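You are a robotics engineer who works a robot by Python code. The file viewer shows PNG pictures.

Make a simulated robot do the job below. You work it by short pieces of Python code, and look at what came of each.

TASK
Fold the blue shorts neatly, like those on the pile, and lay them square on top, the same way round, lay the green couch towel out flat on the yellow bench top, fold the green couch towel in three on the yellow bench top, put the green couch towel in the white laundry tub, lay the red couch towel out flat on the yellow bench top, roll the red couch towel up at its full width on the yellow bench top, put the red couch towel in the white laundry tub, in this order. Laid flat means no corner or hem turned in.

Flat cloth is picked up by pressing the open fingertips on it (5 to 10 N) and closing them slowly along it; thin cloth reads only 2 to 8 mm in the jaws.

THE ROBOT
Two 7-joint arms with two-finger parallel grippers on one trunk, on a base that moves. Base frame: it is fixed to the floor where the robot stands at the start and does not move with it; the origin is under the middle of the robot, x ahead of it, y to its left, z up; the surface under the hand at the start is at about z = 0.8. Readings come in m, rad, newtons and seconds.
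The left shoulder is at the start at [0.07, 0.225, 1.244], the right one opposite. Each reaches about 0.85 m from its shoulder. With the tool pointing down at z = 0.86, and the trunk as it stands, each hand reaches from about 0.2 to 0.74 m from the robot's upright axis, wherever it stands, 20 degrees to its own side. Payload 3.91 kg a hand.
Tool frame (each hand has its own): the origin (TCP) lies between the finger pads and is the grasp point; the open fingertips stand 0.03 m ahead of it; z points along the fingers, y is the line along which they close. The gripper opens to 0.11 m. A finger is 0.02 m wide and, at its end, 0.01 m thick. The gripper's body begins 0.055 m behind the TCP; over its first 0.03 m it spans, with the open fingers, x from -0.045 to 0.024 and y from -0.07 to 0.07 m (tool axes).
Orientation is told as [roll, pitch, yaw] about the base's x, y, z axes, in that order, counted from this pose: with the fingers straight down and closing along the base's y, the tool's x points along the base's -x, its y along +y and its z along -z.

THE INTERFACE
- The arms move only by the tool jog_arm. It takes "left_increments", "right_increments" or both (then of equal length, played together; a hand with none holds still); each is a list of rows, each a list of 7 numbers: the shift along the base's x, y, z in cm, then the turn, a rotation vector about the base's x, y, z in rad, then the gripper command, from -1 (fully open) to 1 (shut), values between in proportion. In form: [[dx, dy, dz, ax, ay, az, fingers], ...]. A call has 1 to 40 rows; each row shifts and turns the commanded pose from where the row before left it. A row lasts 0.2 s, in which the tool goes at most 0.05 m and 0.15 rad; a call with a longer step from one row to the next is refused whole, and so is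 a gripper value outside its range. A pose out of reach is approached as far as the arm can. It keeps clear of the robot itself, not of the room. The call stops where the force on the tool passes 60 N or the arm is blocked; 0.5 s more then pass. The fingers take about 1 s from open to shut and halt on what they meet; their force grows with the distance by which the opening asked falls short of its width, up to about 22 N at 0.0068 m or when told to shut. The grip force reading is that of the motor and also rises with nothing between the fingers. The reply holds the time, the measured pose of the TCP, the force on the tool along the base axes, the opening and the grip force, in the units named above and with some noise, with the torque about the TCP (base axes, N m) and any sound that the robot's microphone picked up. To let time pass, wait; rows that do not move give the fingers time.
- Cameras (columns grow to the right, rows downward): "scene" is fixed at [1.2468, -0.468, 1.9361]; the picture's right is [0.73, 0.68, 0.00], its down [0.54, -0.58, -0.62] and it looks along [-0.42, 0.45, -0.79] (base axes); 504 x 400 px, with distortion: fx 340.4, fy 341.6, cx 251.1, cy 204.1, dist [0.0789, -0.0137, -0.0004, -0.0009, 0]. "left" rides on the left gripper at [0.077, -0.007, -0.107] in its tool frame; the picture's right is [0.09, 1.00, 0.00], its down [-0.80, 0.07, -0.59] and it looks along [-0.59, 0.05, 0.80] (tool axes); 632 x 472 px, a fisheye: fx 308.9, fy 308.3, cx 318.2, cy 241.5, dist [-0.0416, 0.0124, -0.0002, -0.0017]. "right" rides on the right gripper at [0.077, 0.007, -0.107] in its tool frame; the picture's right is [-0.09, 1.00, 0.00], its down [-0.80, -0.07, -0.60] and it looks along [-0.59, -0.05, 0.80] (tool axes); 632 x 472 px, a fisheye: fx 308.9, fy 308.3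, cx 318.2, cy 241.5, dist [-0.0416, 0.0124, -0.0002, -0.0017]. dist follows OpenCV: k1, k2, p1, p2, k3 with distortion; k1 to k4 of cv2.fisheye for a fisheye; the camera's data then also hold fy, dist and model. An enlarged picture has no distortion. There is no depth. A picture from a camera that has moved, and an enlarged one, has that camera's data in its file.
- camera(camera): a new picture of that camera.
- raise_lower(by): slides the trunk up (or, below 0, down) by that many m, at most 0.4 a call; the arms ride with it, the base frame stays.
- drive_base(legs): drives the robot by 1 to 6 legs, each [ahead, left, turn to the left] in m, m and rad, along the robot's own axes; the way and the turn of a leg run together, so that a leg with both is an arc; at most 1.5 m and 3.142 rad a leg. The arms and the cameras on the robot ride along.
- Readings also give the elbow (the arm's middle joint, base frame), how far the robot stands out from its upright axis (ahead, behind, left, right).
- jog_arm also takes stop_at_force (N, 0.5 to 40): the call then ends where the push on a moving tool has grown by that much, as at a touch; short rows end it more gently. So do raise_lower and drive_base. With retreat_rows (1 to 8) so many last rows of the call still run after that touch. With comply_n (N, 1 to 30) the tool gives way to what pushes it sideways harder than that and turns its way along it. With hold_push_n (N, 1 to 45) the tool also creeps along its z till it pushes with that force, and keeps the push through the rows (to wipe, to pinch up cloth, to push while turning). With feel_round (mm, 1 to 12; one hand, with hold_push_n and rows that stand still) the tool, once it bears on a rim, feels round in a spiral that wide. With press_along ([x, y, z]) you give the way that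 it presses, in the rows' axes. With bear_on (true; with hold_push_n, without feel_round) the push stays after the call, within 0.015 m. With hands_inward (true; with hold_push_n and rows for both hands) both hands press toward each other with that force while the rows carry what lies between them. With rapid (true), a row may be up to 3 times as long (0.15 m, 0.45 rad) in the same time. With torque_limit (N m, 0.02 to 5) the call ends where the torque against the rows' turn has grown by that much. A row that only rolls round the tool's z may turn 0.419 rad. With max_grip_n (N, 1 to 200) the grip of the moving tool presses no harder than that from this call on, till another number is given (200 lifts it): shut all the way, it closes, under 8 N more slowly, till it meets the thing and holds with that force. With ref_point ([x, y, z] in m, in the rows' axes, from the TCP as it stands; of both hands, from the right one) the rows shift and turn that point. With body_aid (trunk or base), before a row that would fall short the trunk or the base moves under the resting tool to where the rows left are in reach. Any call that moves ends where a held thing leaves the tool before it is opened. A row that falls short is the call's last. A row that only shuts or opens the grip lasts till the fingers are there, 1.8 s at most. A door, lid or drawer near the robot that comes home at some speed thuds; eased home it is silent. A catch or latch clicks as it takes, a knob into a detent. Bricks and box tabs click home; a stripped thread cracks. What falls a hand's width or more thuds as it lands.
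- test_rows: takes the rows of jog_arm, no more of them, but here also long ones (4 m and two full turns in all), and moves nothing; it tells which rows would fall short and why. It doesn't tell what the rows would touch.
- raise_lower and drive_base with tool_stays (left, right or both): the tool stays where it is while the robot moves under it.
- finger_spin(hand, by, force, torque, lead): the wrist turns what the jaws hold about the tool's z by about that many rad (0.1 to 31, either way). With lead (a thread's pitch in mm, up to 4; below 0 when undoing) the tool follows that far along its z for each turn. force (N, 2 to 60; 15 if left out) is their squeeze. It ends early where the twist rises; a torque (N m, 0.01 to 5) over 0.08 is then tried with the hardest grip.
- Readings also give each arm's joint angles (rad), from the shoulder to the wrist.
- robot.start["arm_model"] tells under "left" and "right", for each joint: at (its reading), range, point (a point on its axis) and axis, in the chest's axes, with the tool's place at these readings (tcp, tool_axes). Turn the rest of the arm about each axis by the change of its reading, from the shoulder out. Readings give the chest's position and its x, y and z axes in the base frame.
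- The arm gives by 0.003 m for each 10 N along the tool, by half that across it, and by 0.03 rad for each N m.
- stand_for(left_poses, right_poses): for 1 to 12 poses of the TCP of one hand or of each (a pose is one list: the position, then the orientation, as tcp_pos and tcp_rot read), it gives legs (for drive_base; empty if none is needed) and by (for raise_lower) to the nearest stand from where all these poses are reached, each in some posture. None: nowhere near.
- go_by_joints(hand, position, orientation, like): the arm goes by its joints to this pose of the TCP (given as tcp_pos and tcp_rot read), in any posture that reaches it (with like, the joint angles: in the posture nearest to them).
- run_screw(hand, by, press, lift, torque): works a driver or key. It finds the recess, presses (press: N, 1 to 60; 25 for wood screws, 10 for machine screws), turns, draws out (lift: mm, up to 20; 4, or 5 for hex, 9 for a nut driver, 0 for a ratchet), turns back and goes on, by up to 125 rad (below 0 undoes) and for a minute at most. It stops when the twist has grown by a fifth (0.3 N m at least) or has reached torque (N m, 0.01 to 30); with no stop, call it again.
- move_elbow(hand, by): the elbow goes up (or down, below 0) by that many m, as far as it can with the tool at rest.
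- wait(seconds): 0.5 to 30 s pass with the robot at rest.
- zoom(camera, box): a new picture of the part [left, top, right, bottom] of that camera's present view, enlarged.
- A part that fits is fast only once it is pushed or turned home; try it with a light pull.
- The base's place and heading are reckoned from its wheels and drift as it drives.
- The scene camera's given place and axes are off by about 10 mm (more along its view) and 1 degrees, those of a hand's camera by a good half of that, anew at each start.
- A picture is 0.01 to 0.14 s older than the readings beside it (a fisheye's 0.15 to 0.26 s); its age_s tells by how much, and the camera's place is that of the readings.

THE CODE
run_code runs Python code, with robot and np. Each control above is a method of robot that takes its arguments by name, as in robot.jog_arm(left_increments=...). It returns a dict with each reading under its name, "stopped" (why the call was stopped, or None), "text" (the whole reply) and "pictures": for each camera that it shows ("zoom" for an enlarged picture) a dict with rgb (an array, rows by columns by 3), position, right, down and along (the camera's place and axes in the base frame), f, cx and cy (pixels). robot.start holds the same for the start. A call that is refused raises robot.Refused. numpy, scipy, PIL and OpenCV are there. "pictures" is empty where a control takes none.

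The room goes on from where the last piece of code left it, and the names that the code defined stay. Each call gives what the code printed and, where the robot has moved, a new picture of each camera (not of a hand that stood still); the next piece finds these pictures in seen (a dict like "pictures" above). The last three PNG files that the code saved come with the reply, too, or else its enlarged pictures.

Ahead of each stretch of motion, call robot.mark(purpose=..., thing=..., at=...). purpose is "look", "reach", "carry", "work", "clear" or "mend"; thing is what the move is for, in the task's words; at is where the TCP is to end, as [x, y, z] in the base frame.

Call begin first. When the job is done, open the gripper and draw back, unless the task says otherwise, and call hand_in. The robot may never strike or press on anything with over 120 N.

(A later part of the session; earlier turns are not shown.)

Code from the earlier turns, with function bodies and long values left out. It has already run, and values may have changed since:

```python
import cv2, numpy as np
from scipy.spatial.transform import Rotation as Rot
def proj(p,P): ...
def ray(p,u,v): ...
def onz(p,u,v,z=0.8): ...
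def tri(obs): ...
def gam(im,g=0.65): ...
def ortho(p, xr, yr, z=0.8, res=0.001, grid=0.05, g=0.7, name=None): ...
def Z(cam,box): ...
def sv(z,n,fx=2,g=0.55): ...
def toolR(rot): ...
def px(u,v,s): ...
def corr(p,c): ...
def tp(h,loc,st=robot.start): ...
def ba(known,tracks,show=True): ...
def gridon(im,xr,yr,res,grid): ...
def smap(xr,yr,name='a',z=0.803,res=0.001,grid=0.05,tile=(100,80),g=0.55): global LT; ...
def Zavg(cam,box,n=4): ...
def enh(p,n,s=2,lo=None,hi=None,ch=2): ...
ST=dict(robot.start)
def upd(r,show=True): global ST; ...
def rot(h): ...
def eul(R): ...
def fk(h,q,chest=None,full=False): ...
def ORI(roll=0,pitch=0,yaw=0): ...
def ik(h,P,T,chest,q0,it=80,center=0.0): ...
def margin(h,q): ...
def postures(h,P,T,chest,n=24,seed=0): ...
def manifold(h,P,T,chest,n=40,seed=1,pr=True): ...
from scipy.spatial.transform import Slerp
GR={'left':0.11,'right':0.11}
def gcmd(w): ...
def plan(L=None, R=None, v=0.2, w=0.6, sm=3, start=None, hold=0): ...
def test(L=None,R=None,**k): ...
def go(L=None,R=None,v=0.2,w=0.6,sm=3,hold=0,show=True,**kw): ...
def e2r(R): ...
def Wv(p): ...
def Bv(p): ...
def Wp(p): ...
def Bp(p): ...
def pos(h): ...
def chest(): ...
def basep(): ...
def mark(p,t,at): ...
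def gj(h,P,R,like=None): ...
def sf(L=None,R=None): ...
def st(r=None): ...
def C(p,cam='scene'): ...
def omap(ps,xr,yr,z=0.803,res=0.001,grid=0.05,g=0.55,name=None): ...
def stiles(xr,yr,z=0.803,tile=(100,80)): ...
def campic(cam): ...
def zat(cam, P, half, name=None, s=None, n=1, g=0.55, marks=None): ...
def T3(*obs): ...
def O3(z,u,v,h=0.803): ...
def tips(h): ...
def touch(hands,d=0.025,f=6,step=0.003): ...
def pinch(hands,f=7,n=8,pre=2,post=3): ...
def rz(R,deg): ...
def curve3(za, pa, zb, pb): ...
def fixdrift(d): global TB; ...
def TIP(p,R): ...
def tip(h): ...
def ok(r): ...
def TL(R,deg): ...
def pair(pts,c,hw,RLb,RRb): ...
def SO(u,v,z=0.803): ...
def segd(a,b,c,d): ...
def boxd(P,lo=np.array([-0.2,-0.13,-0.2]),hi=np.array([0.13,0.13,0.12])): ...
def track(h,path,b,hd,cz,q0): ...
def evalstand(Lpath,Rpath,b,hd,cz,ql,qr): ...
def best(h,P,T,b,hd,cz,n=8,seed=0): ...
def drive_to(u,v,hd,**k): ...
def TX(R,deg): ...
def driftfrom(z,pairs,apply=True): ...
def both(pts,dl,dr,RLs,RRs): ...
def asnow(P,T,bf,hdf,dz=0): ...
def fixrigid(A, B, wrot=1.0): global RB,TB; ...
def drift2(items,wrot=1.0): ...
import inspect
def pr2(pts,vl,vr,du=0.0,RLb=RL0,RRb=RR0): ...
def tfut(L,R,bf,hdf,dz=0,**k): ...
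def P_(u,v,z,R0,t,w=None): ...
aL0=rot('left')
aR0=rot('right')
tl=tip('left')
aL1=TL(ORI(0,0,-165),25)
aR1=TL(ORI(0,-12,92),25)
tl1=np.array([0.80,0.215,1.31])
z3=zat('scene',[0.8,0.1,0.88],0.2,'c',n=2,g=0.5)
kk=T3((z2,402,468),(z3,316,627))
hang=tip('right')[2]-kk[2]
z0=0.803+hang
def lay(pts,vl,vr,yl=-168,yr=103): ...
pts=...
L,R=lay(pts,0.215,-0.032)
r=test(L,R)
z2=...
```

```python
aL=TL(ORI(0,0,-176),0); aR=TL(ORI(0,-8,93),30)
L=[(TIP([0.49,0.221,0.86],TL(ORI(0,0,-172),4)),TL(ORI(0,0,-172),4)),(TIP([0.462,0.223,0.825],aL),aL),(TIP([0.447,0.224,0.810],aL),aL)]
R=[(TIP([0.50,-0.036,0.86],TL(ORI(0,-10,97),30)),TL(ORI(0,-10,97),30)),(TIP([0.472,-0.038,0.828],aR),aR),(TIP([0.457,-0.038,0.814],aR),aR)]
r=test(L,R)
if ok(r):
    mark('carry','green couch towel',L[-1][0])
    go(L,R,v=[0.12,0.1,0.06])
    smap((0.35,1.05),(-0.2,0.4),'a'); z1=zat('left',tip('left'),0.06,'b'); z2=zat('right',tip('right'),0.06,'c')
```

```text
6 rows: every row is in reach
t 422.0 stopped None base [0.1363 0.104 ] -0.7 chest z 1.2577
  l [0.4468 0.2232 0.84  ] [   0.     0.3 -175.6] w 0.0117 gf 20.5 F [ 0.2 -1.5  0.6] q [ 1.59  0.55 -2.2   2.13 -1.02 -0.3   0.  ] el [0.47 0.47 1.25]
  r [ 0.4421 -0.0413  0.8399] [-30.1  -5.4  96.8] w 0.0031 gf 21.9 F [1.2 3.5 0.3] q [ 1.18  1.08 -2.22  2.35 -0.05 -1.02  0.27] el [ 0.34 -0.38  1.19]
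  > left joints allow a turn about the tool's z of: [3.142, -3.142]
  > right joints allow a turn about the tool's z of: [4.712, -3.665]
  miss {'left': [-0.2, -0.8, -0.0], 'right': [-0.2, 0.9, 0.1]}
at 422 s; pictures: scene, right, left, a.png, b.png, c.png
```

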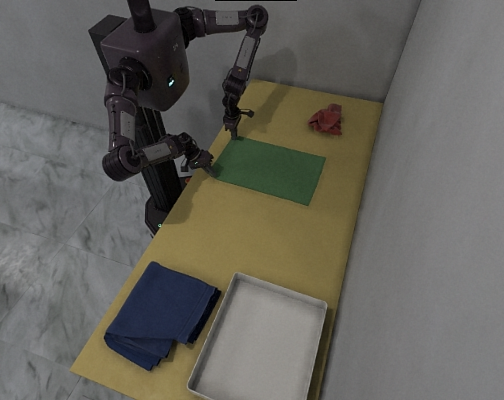

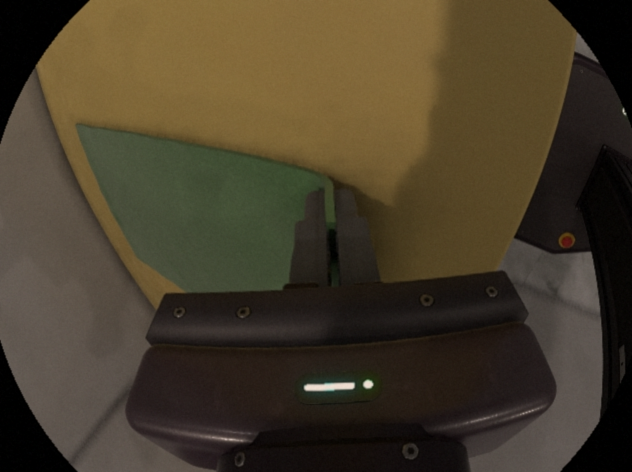

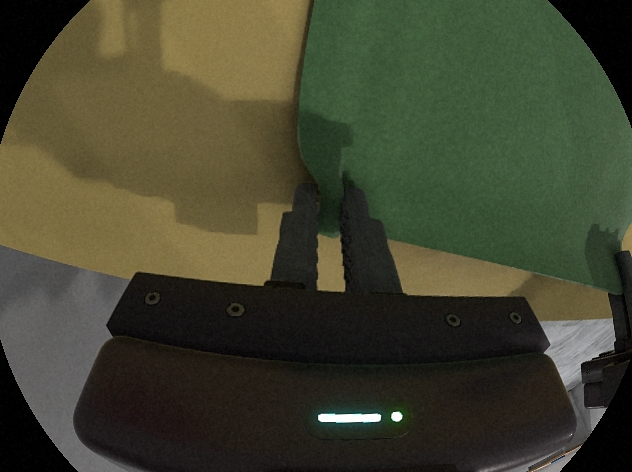

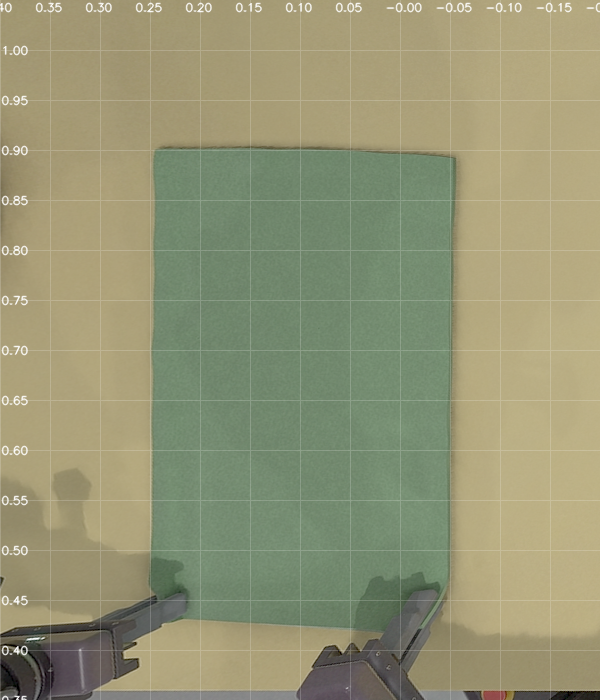

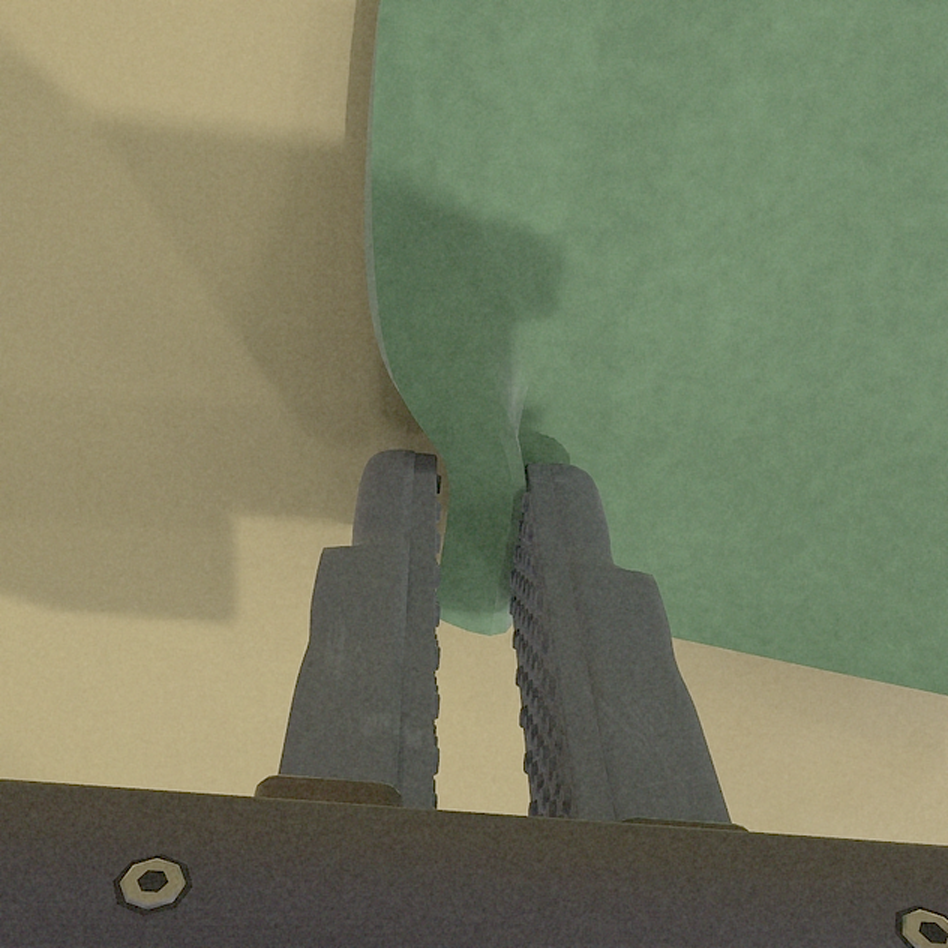

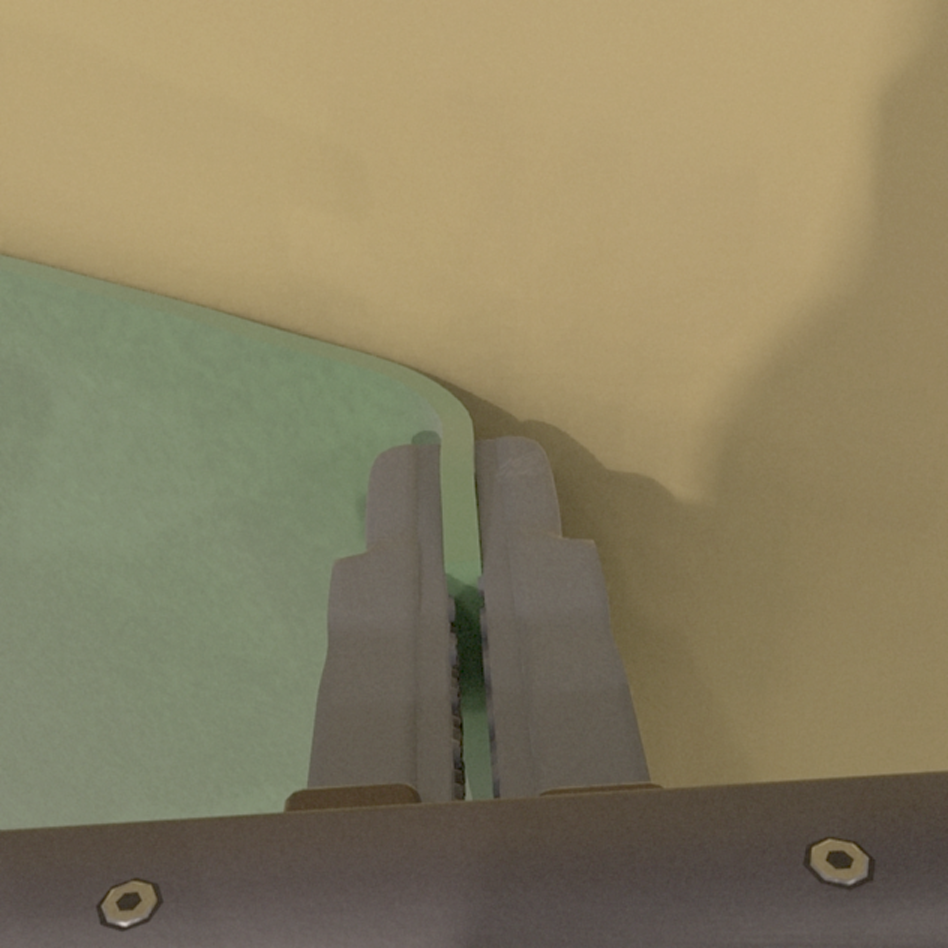

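```python
aL=rot('left'); aR=rot('right')
hL=TL(ORI(0,-6,-90),3); hR=TL(ORI(0,-6,90),3)
L=[(TIP([0.447,0.231,0.810],aL),aL,0.026),(TIP([0.444,0.255,0.811],aL),aL,0.034),(TIP([0.44,0.262,0.85],TL(ORI(0,-2,-160),1)),TL(ORI(0,-2,-160),1),0.04),(TIP([0.438,0.225,0.885],hL),hL,0.04)]
R=[(TIP([0.453,-0.038,0.817],aR),aR,0.018),(TIP([0.422,-0.038,0.818],TL(ORI(0,-8,92),20)),TL(ORI(0,-8,92),20),0.022),(TIP([0.415,-0.036,0.85],TL(ORI(0,-7,91),12)),TL(ORI(0,-7,91),12),0.03),(TIP([0.43,-0.03,0.885],hR),hR,0.04)]
r=test(L,R)
if ok(r):
    mark('clear','green couch towel',L[-1][0])
    go(L,R,v=[0.02,0.05,0.1,0.1],w=0.7,sm=2)
    smap((0.35,1.05),(-0.2,0.4),'a'); z1=zat('left',[0.44,0.225,0.803],0.06,'b'); z2=zat('right',[0.44,-0.03,0.803],0.06,'c')
```

```text
18 rows: every row is in reach
t 425.8 stopped None base [0.1364 0.104 ] -0.7 chest z 1.2579
  l [0.4363 0.2294 0.9145] [  2.9  -6.3 -90.4] w 0.0385 gf 0.0 F [-0.1  1.2 -1. ] q [ 1.62  0.81 -1.98  2.37 -1.16 -0.29  1.49] el [0.43 0.53 1.26]
  r [ 0.4281 -0.0338  0.9148] [-3.1 -6.2 90.6] w 0.039 gf 0.0 F [-0.1  0.3 -1.4] q [ 1.43  0.9  -1.79  2.38 -1.29 -0.34  1.42] el [ 0.4  -0.34  1.23]
  > left joints allow a turn about the tool's z of: [4.538, -1.571]
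  > right joints allow a turn about the tool's z of: [1.571, -4.538]
  miss {'left': [-0.2, 1.2, -0.3], 'right': [-0.4, -0.6, 0.0]}
at 426 s; pictures: scene, right, left, a.png, b.png, c.png
```

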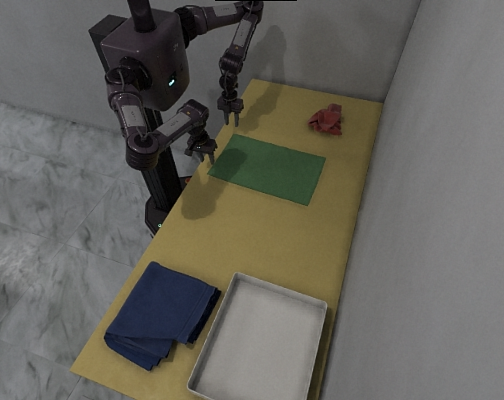

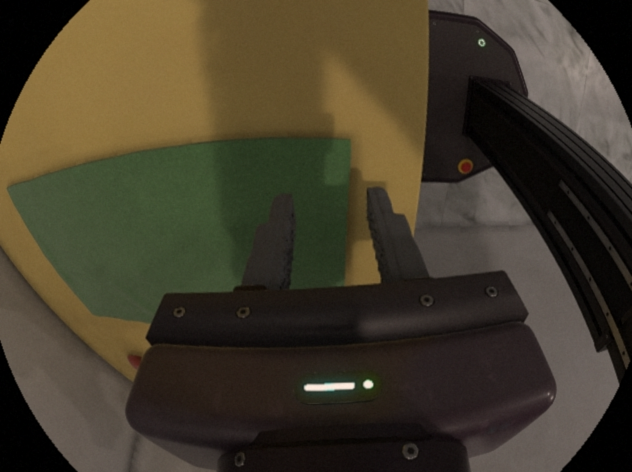

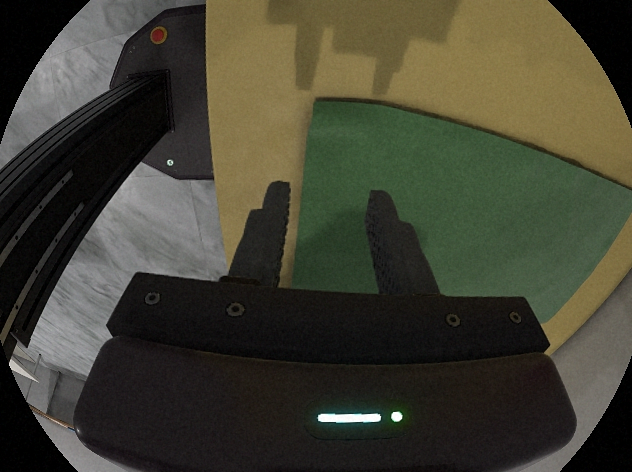

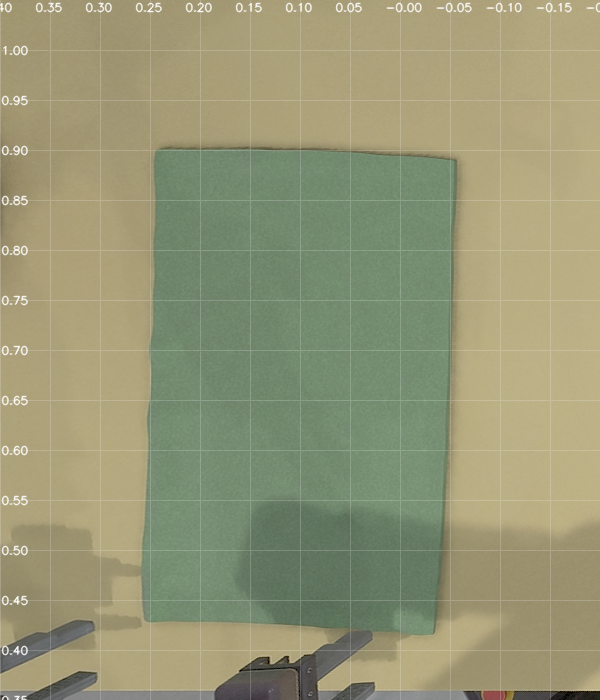

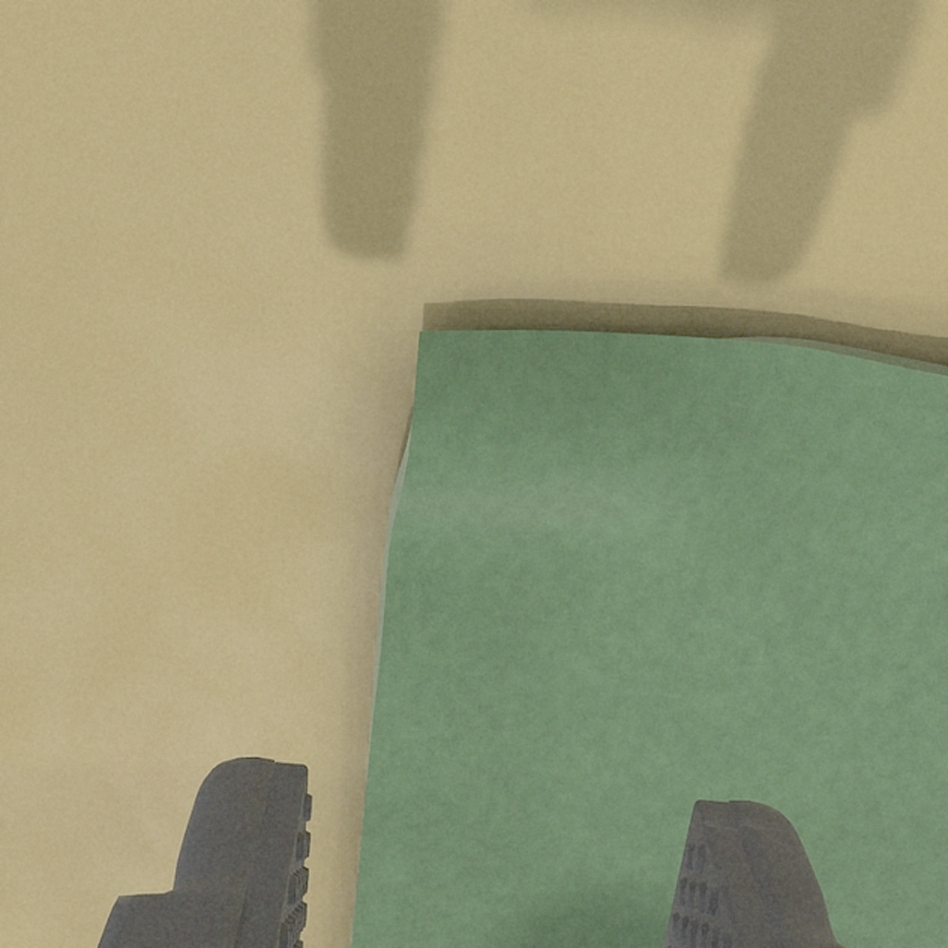

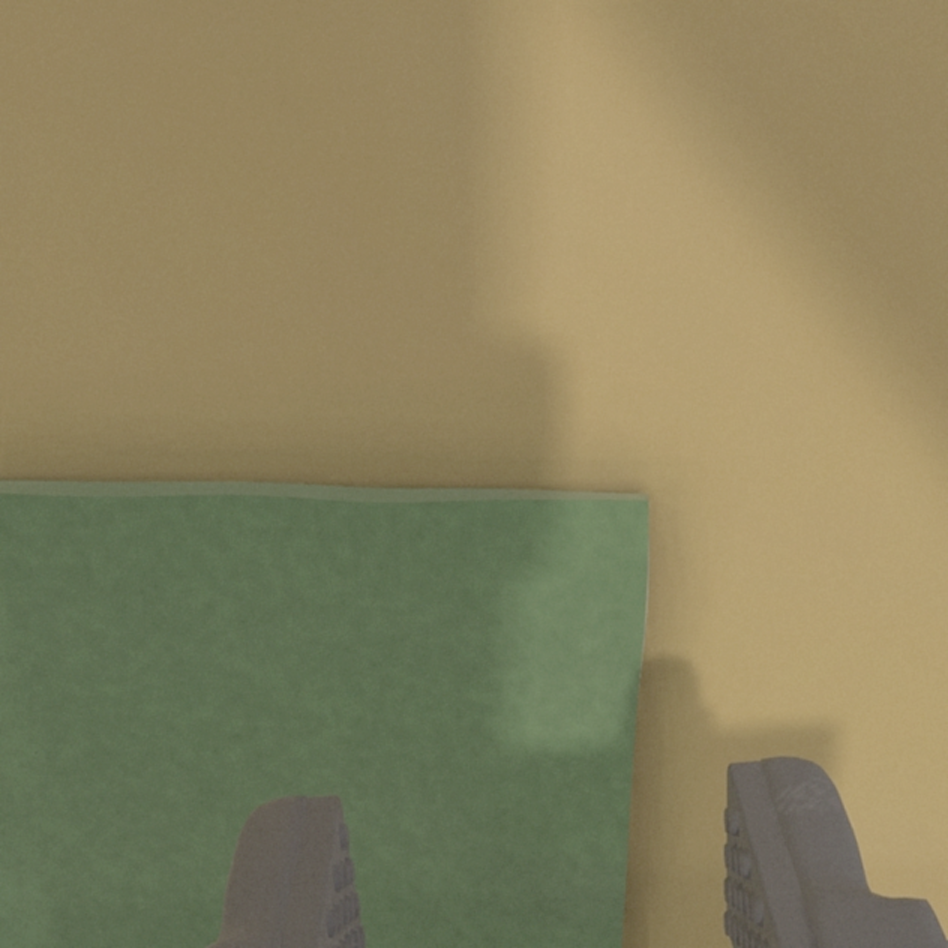

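```python
cl=O3(z1,420,332,0.808); cr=O3(z2,648,498,0.8065); print(cl,cr,O3(z1,385,570,0.8065),O3(z2,640,700,0.8065))
upd(robot.wait(seconds=1.5),show=False)
uL=O3(z1,390,520,0.807)[0]+0.011; uR=O3(z2,643,660,0.8065)[0]+0.011
vL=cl[1]-0.024; vR=cr[1]+0.024; print(uL,vL,uR,vR)
L=[(TIP([uL,vL,0.84],hL),hL,0.034),(TIP([uL,vL,0.809],hL),hL,0.034)]
R=[(TIP([uR,vR,0.84],hR),hR,0.034),(TIP([uR,vR,0.809],hR),hR,0.034)]
mark('reach','green couch towel',L[-1][0])
go(L,R,v=[0.15,0.07],sm=2)
z1=zat('left',tip('left'),0.05,'b'); z2=zat('right',tip('right'),0.05,'c')
```

```text
[0.4304 0.2547 0.808 ] [ 0.4149 -0.0349  0.8065] [0.4279 0.2214 0.8065] [ 0.4166 -0.003   0.8065]
0.43916212880887046 0.23070055166147255 0.42703804114839916 -0.0109391570703301
t 428.5 stopped None base [0.1364 0.104 ] -0.7 chest z 1.2585
  l [0.4381 0.2337 0.8385] [  3.1  -5.9 -90.6] w 0.0338 gf 0.1 F [1.1 0.3 0.8] q [ 1.45  0.78 -2.1   2.2  -0.98 -0.45  1.3 ] el [0.43 0.53 1.22]
  r [ 0.4253 -0.0139  0.8385] [-2.9 -5.8 90.2] w 0.0341 gf 0.2 F [ 0.1 -1.4  1.8] q [ 1.25  0.78 -1.88  2.2  -1.13 -0.52  1.3 ] el [ 0.41 -0.32  1.18]
  > left joints allow a turn about the tool's z of: [4.363, -1.745]
  > right joints allow a turn about the tool's z of: [1.745, -4.538]
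  miss {'left': [0.5, -0.1, -0.3], 'right': [-0.2, 0.2, -0.3]}
at 429 s; pictures: scene, right, left, b.png, c.png
```

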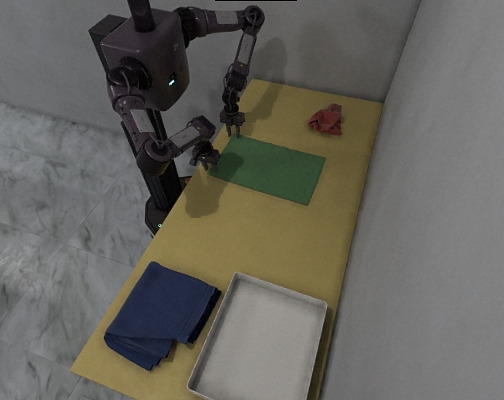

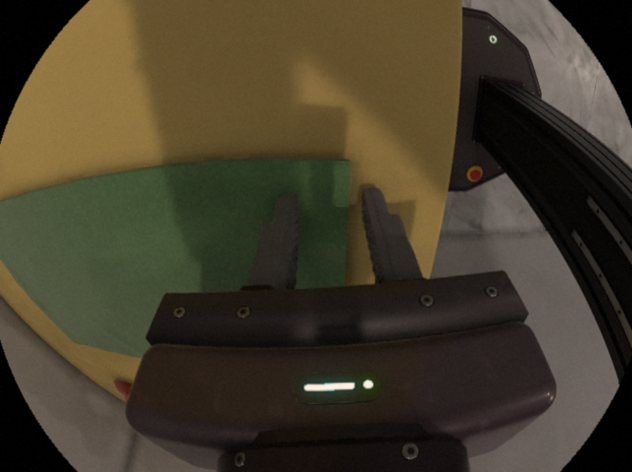

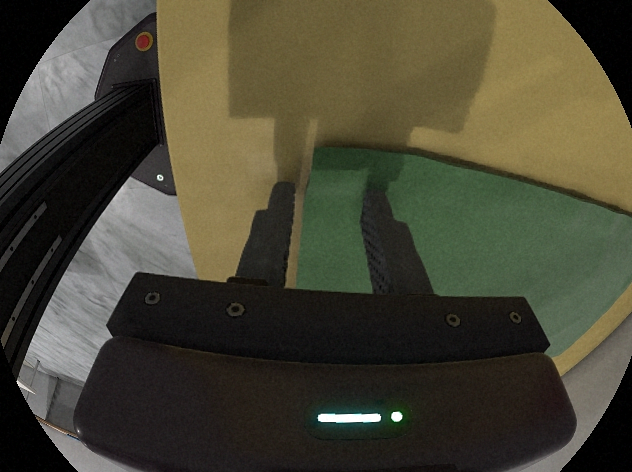

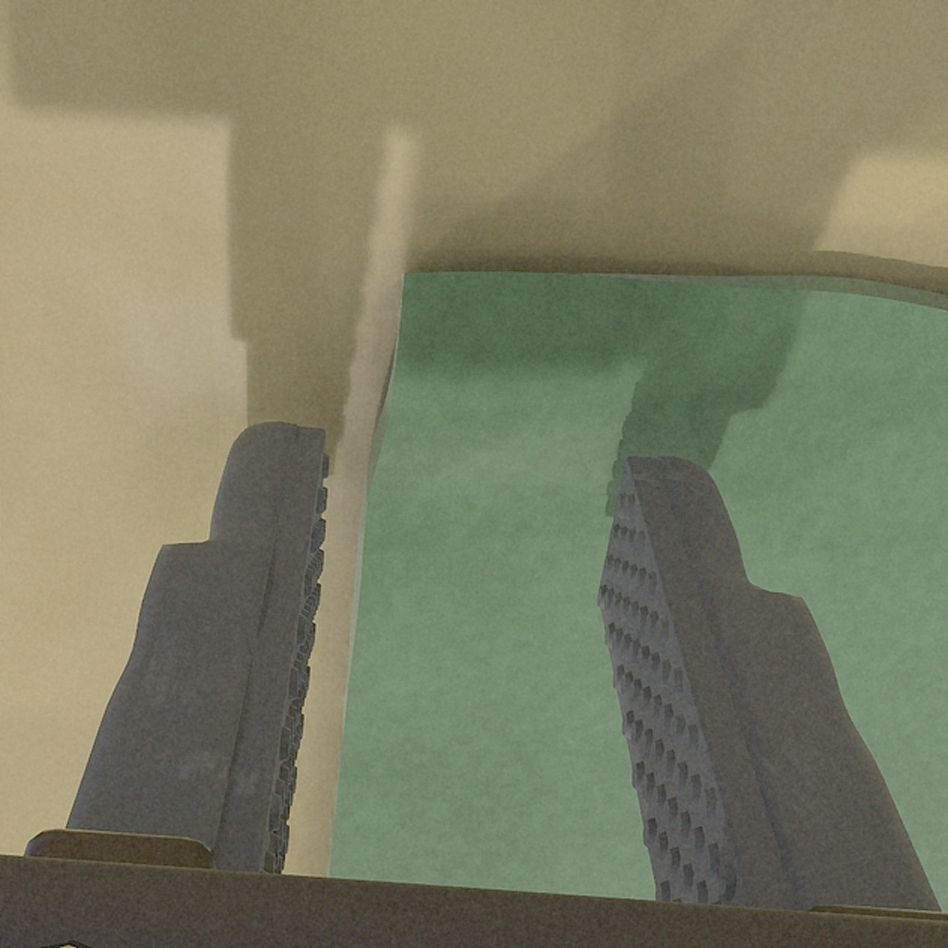

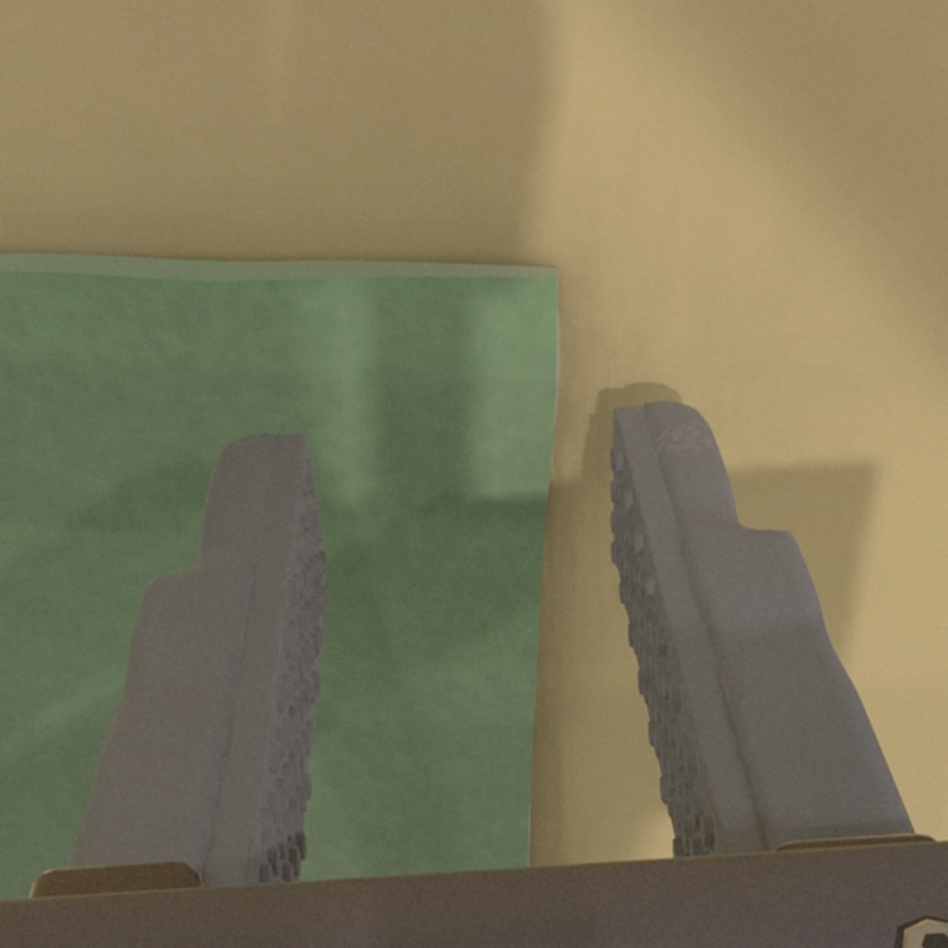

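```python
def pinch2(hands,f=7,n=5,pre=2,post=2):
    r=pinch(hands,f,n,pre,post)
    if r['stopped'] and 'left the tool' in r['stopped']:
        for h in hands: GR[h]=ST[h+'_grip_width']
        r=pinch(hands,f,2,0,2)
    return r
r=pinch2(['left','right'])
print(tip('left'),tip('right'))
smap((0.35,1.05),(-0.2,0.4),'a'); z1=zat('left',tip('left'),0.05,'b'); z2=zat('right',tip('right'),0.05,'c')
```

```text
t 436.5 stopped None base [0.1364 0.104 ] -0.7 chest z 1.2586
  l [0.4396 0.2324 0.8332] [  3.4  -6.  -90.7] w 0.0065 gf 2.8 F [3.2 0.6 9.4] q [ 1.43  0.77 -2.09  2.18 -0.97 -0.46  1.28] el [0.43 0.52 1.22]
  r [ 0.4254 -0.0126  0.834 ] [-2.9 -5.9 89.8] w 0.0075 gf 5.6 F [-0.9 -0.7  6.5] q [ 1.24  0.77 -1.88  2.18 -1.11 -0.53  1.3 ] el [ 0.41 -0.32  1.18]
  > left_mean force: [2.31, 1.85, 6.02]
  > right_mean force: [-0.64, -0.78, 5.71]
  > left joints allow a turn about the tool's z of: [4.363, -1.745]
  > right joints allow a turn about the tool's z of: [1.745, -4.538]
[0.4413 0.2292 0.8034] [ 0.4269 -0.0096  0.8042]
at 437 s; pictures: scene, right, left, a.png, b.png, c.png
```

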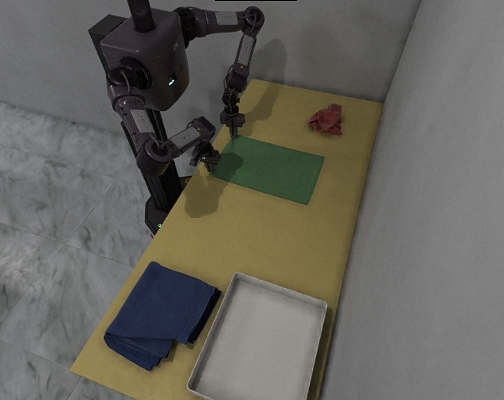

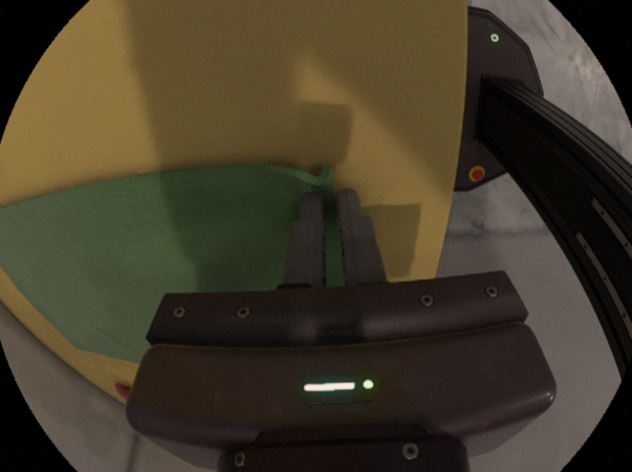

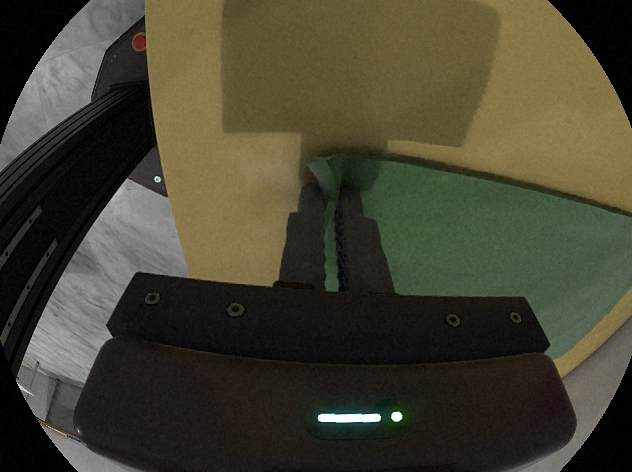

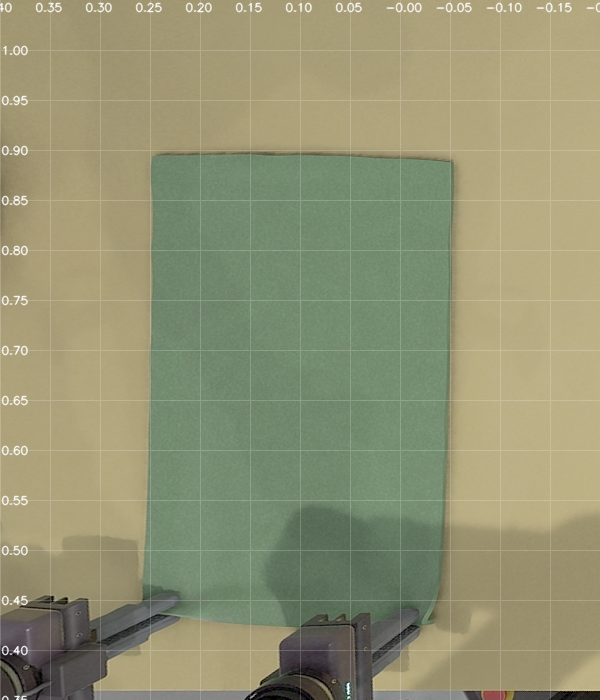

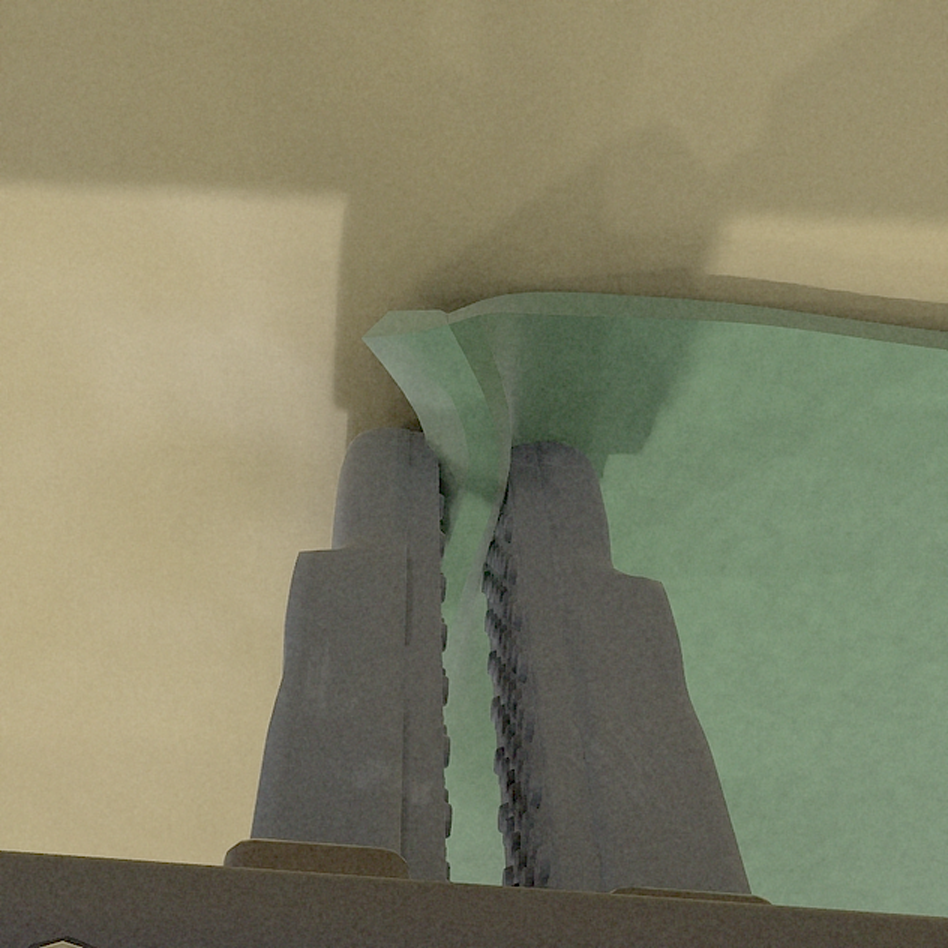

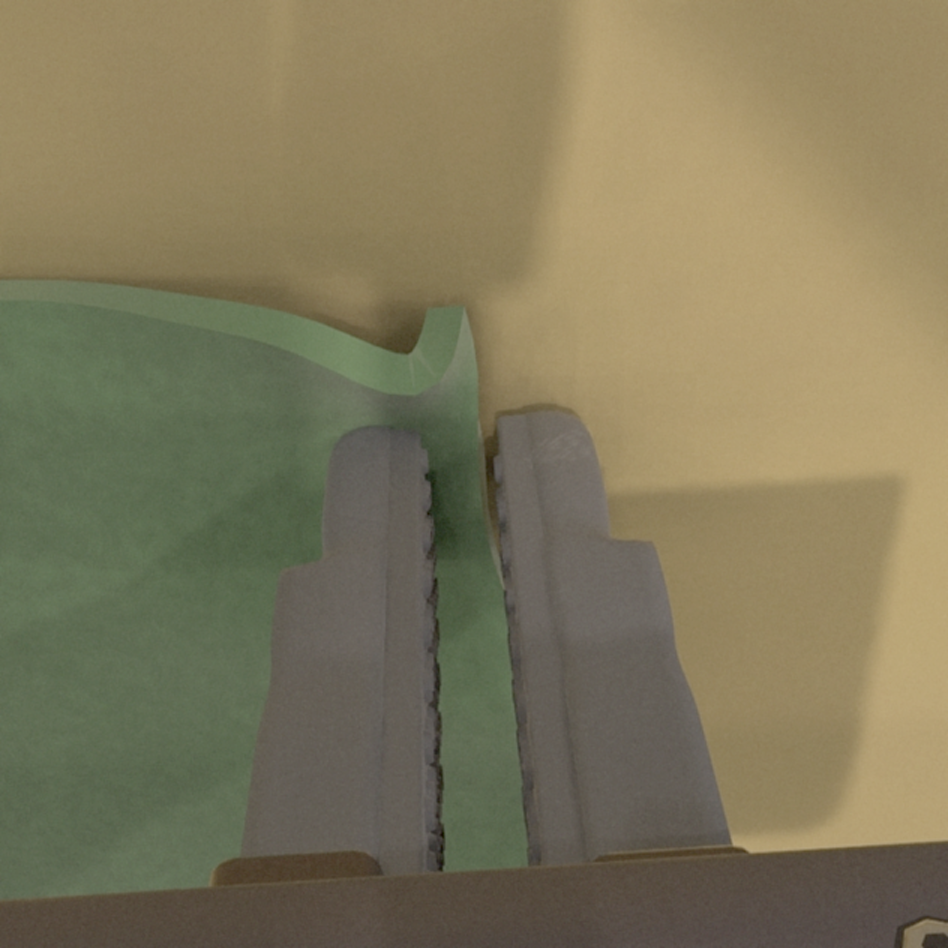

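```python
r=upd(robot.wait(seconds=0.5))
z1=zat('left',tip('left'),0.05,'b'); z2=zat('right',tip('right'),0.05,'c'); z3=zat('scene',tip('right'),0.05,'a',n=4)
```

```text
t 437.0 stopped None base [0.1364 0.104 ] -0.7 chest z 1.2586
  l [0.4395 0.2324 0.8333] [  3.4  -6.  -90.7] w 0.0065 gf 3.1 F [3.3 0.5 8.5] q [ 1.43  0.77 -2.09  2.18 -0.97 -0.46  1.28] el [0.43 0.52 1.22]
  r [ 0.4254 -0.0126  0.8339] [-2.9 -5.9 89.8] w 0.0075 gf 5.8 F [-0.9 -0.5  6.8] q [ 1.24  0.77 -1.88  2.18 -1.11 -0.53  1.3 ] el [ 0.41 -0.32  1.18]
  > left_mean force: [2.79, 1.91, 8.32]
  > right_mean force: [-0.66, -0.9, 6.64]
at 437 s; pictures: scene, b.png, c.png, a.png
```

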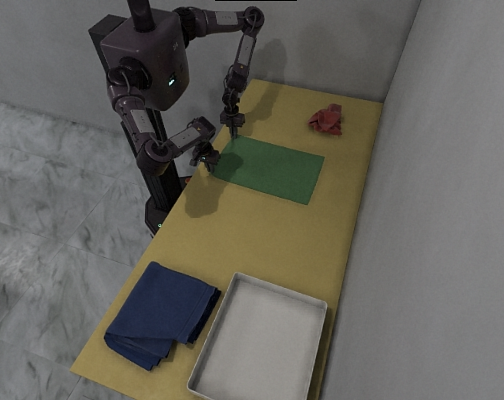

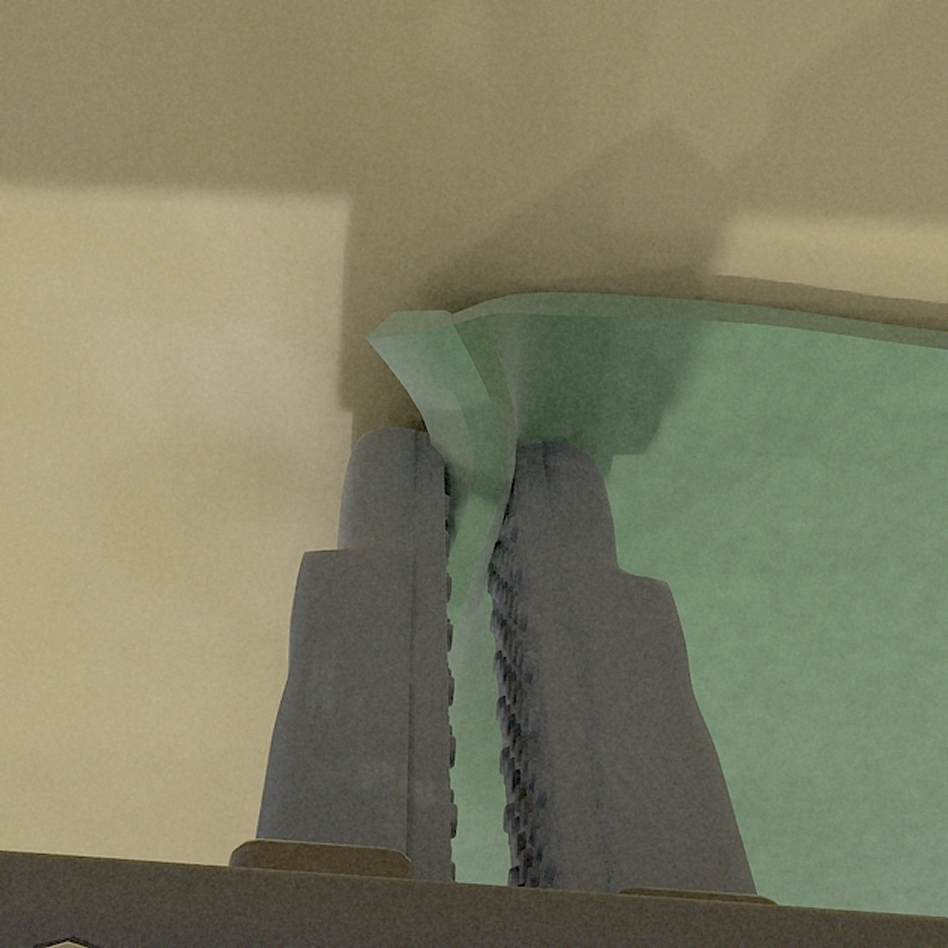

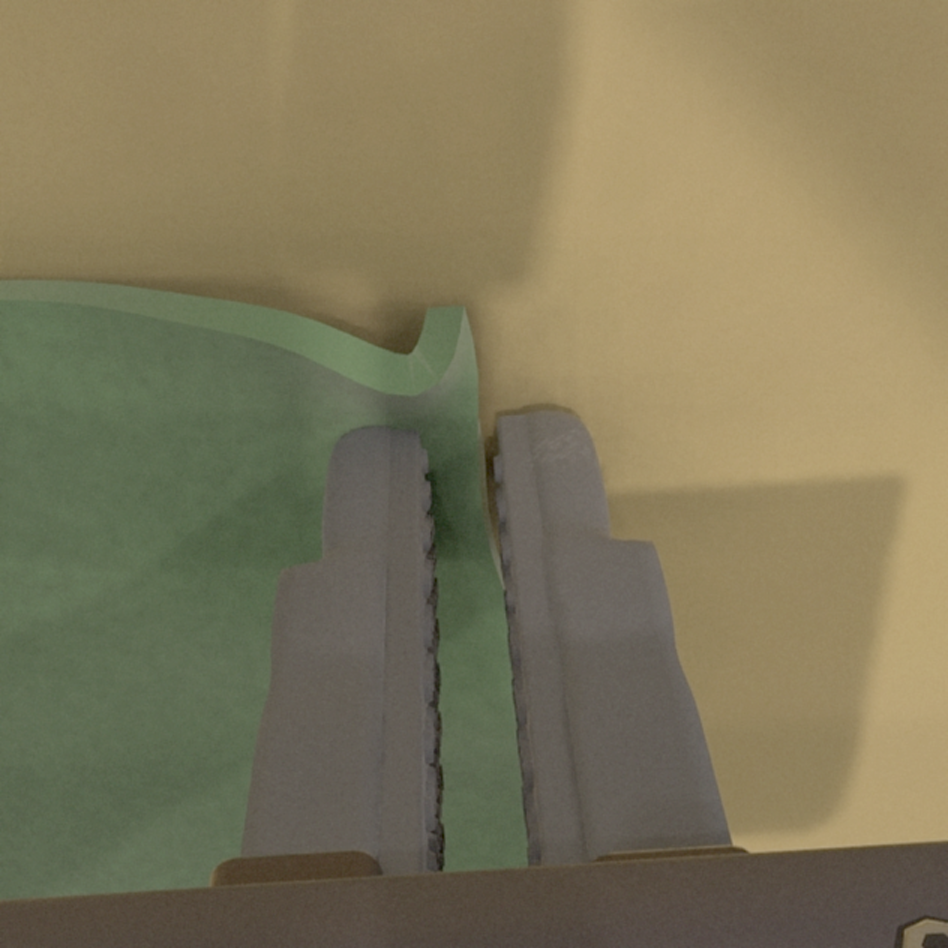

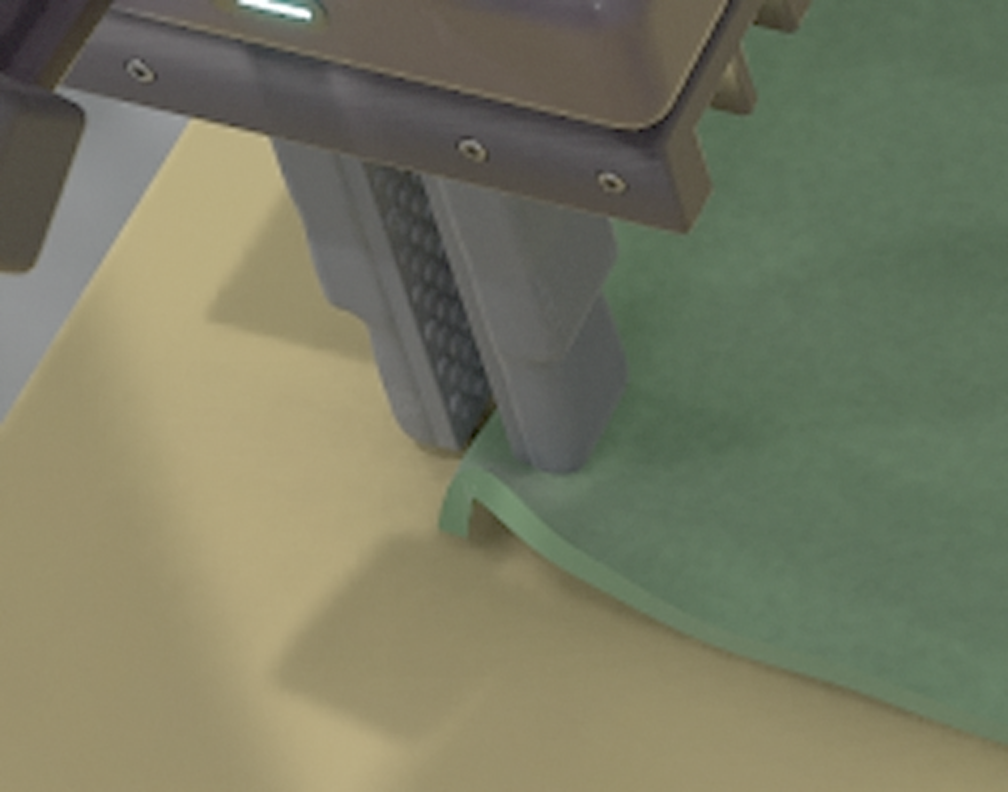

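```python
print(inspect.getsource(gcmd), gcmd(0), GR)
r=upd(robot.jog_arm(left_increments=[[0,0,0,0,0,0,1.0]]*3,right_increments=[[0,0,0,0,0,0,1.0]]*3))
z1=zat('left',tip('left'),0.05,'b'); z2=zat('right',tip('right'),0.05,'c')
```

```text
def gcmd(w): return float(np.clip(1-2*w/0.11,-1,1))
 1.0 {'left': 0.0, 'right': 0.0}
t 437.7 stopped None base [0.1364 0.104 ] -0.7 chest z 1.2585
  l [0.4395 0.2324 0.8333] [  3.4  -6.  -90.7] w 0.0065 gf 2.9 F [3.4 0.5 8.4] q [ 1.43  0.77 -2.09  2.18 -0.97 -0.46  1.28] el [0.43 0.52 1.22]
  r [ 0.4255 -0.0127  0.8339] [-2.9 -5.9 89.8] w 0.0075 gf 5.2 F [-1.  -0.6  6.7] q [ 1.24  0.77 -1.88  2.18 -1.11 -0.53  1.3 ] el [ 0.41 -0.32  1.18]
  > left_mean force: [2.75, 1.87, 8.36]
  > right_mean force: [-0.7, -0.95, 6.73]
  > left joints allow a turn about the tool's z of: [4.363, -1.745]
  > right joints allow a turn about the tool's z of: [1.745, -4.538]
at 438 s; pictures: scene, b.png, c.png
```

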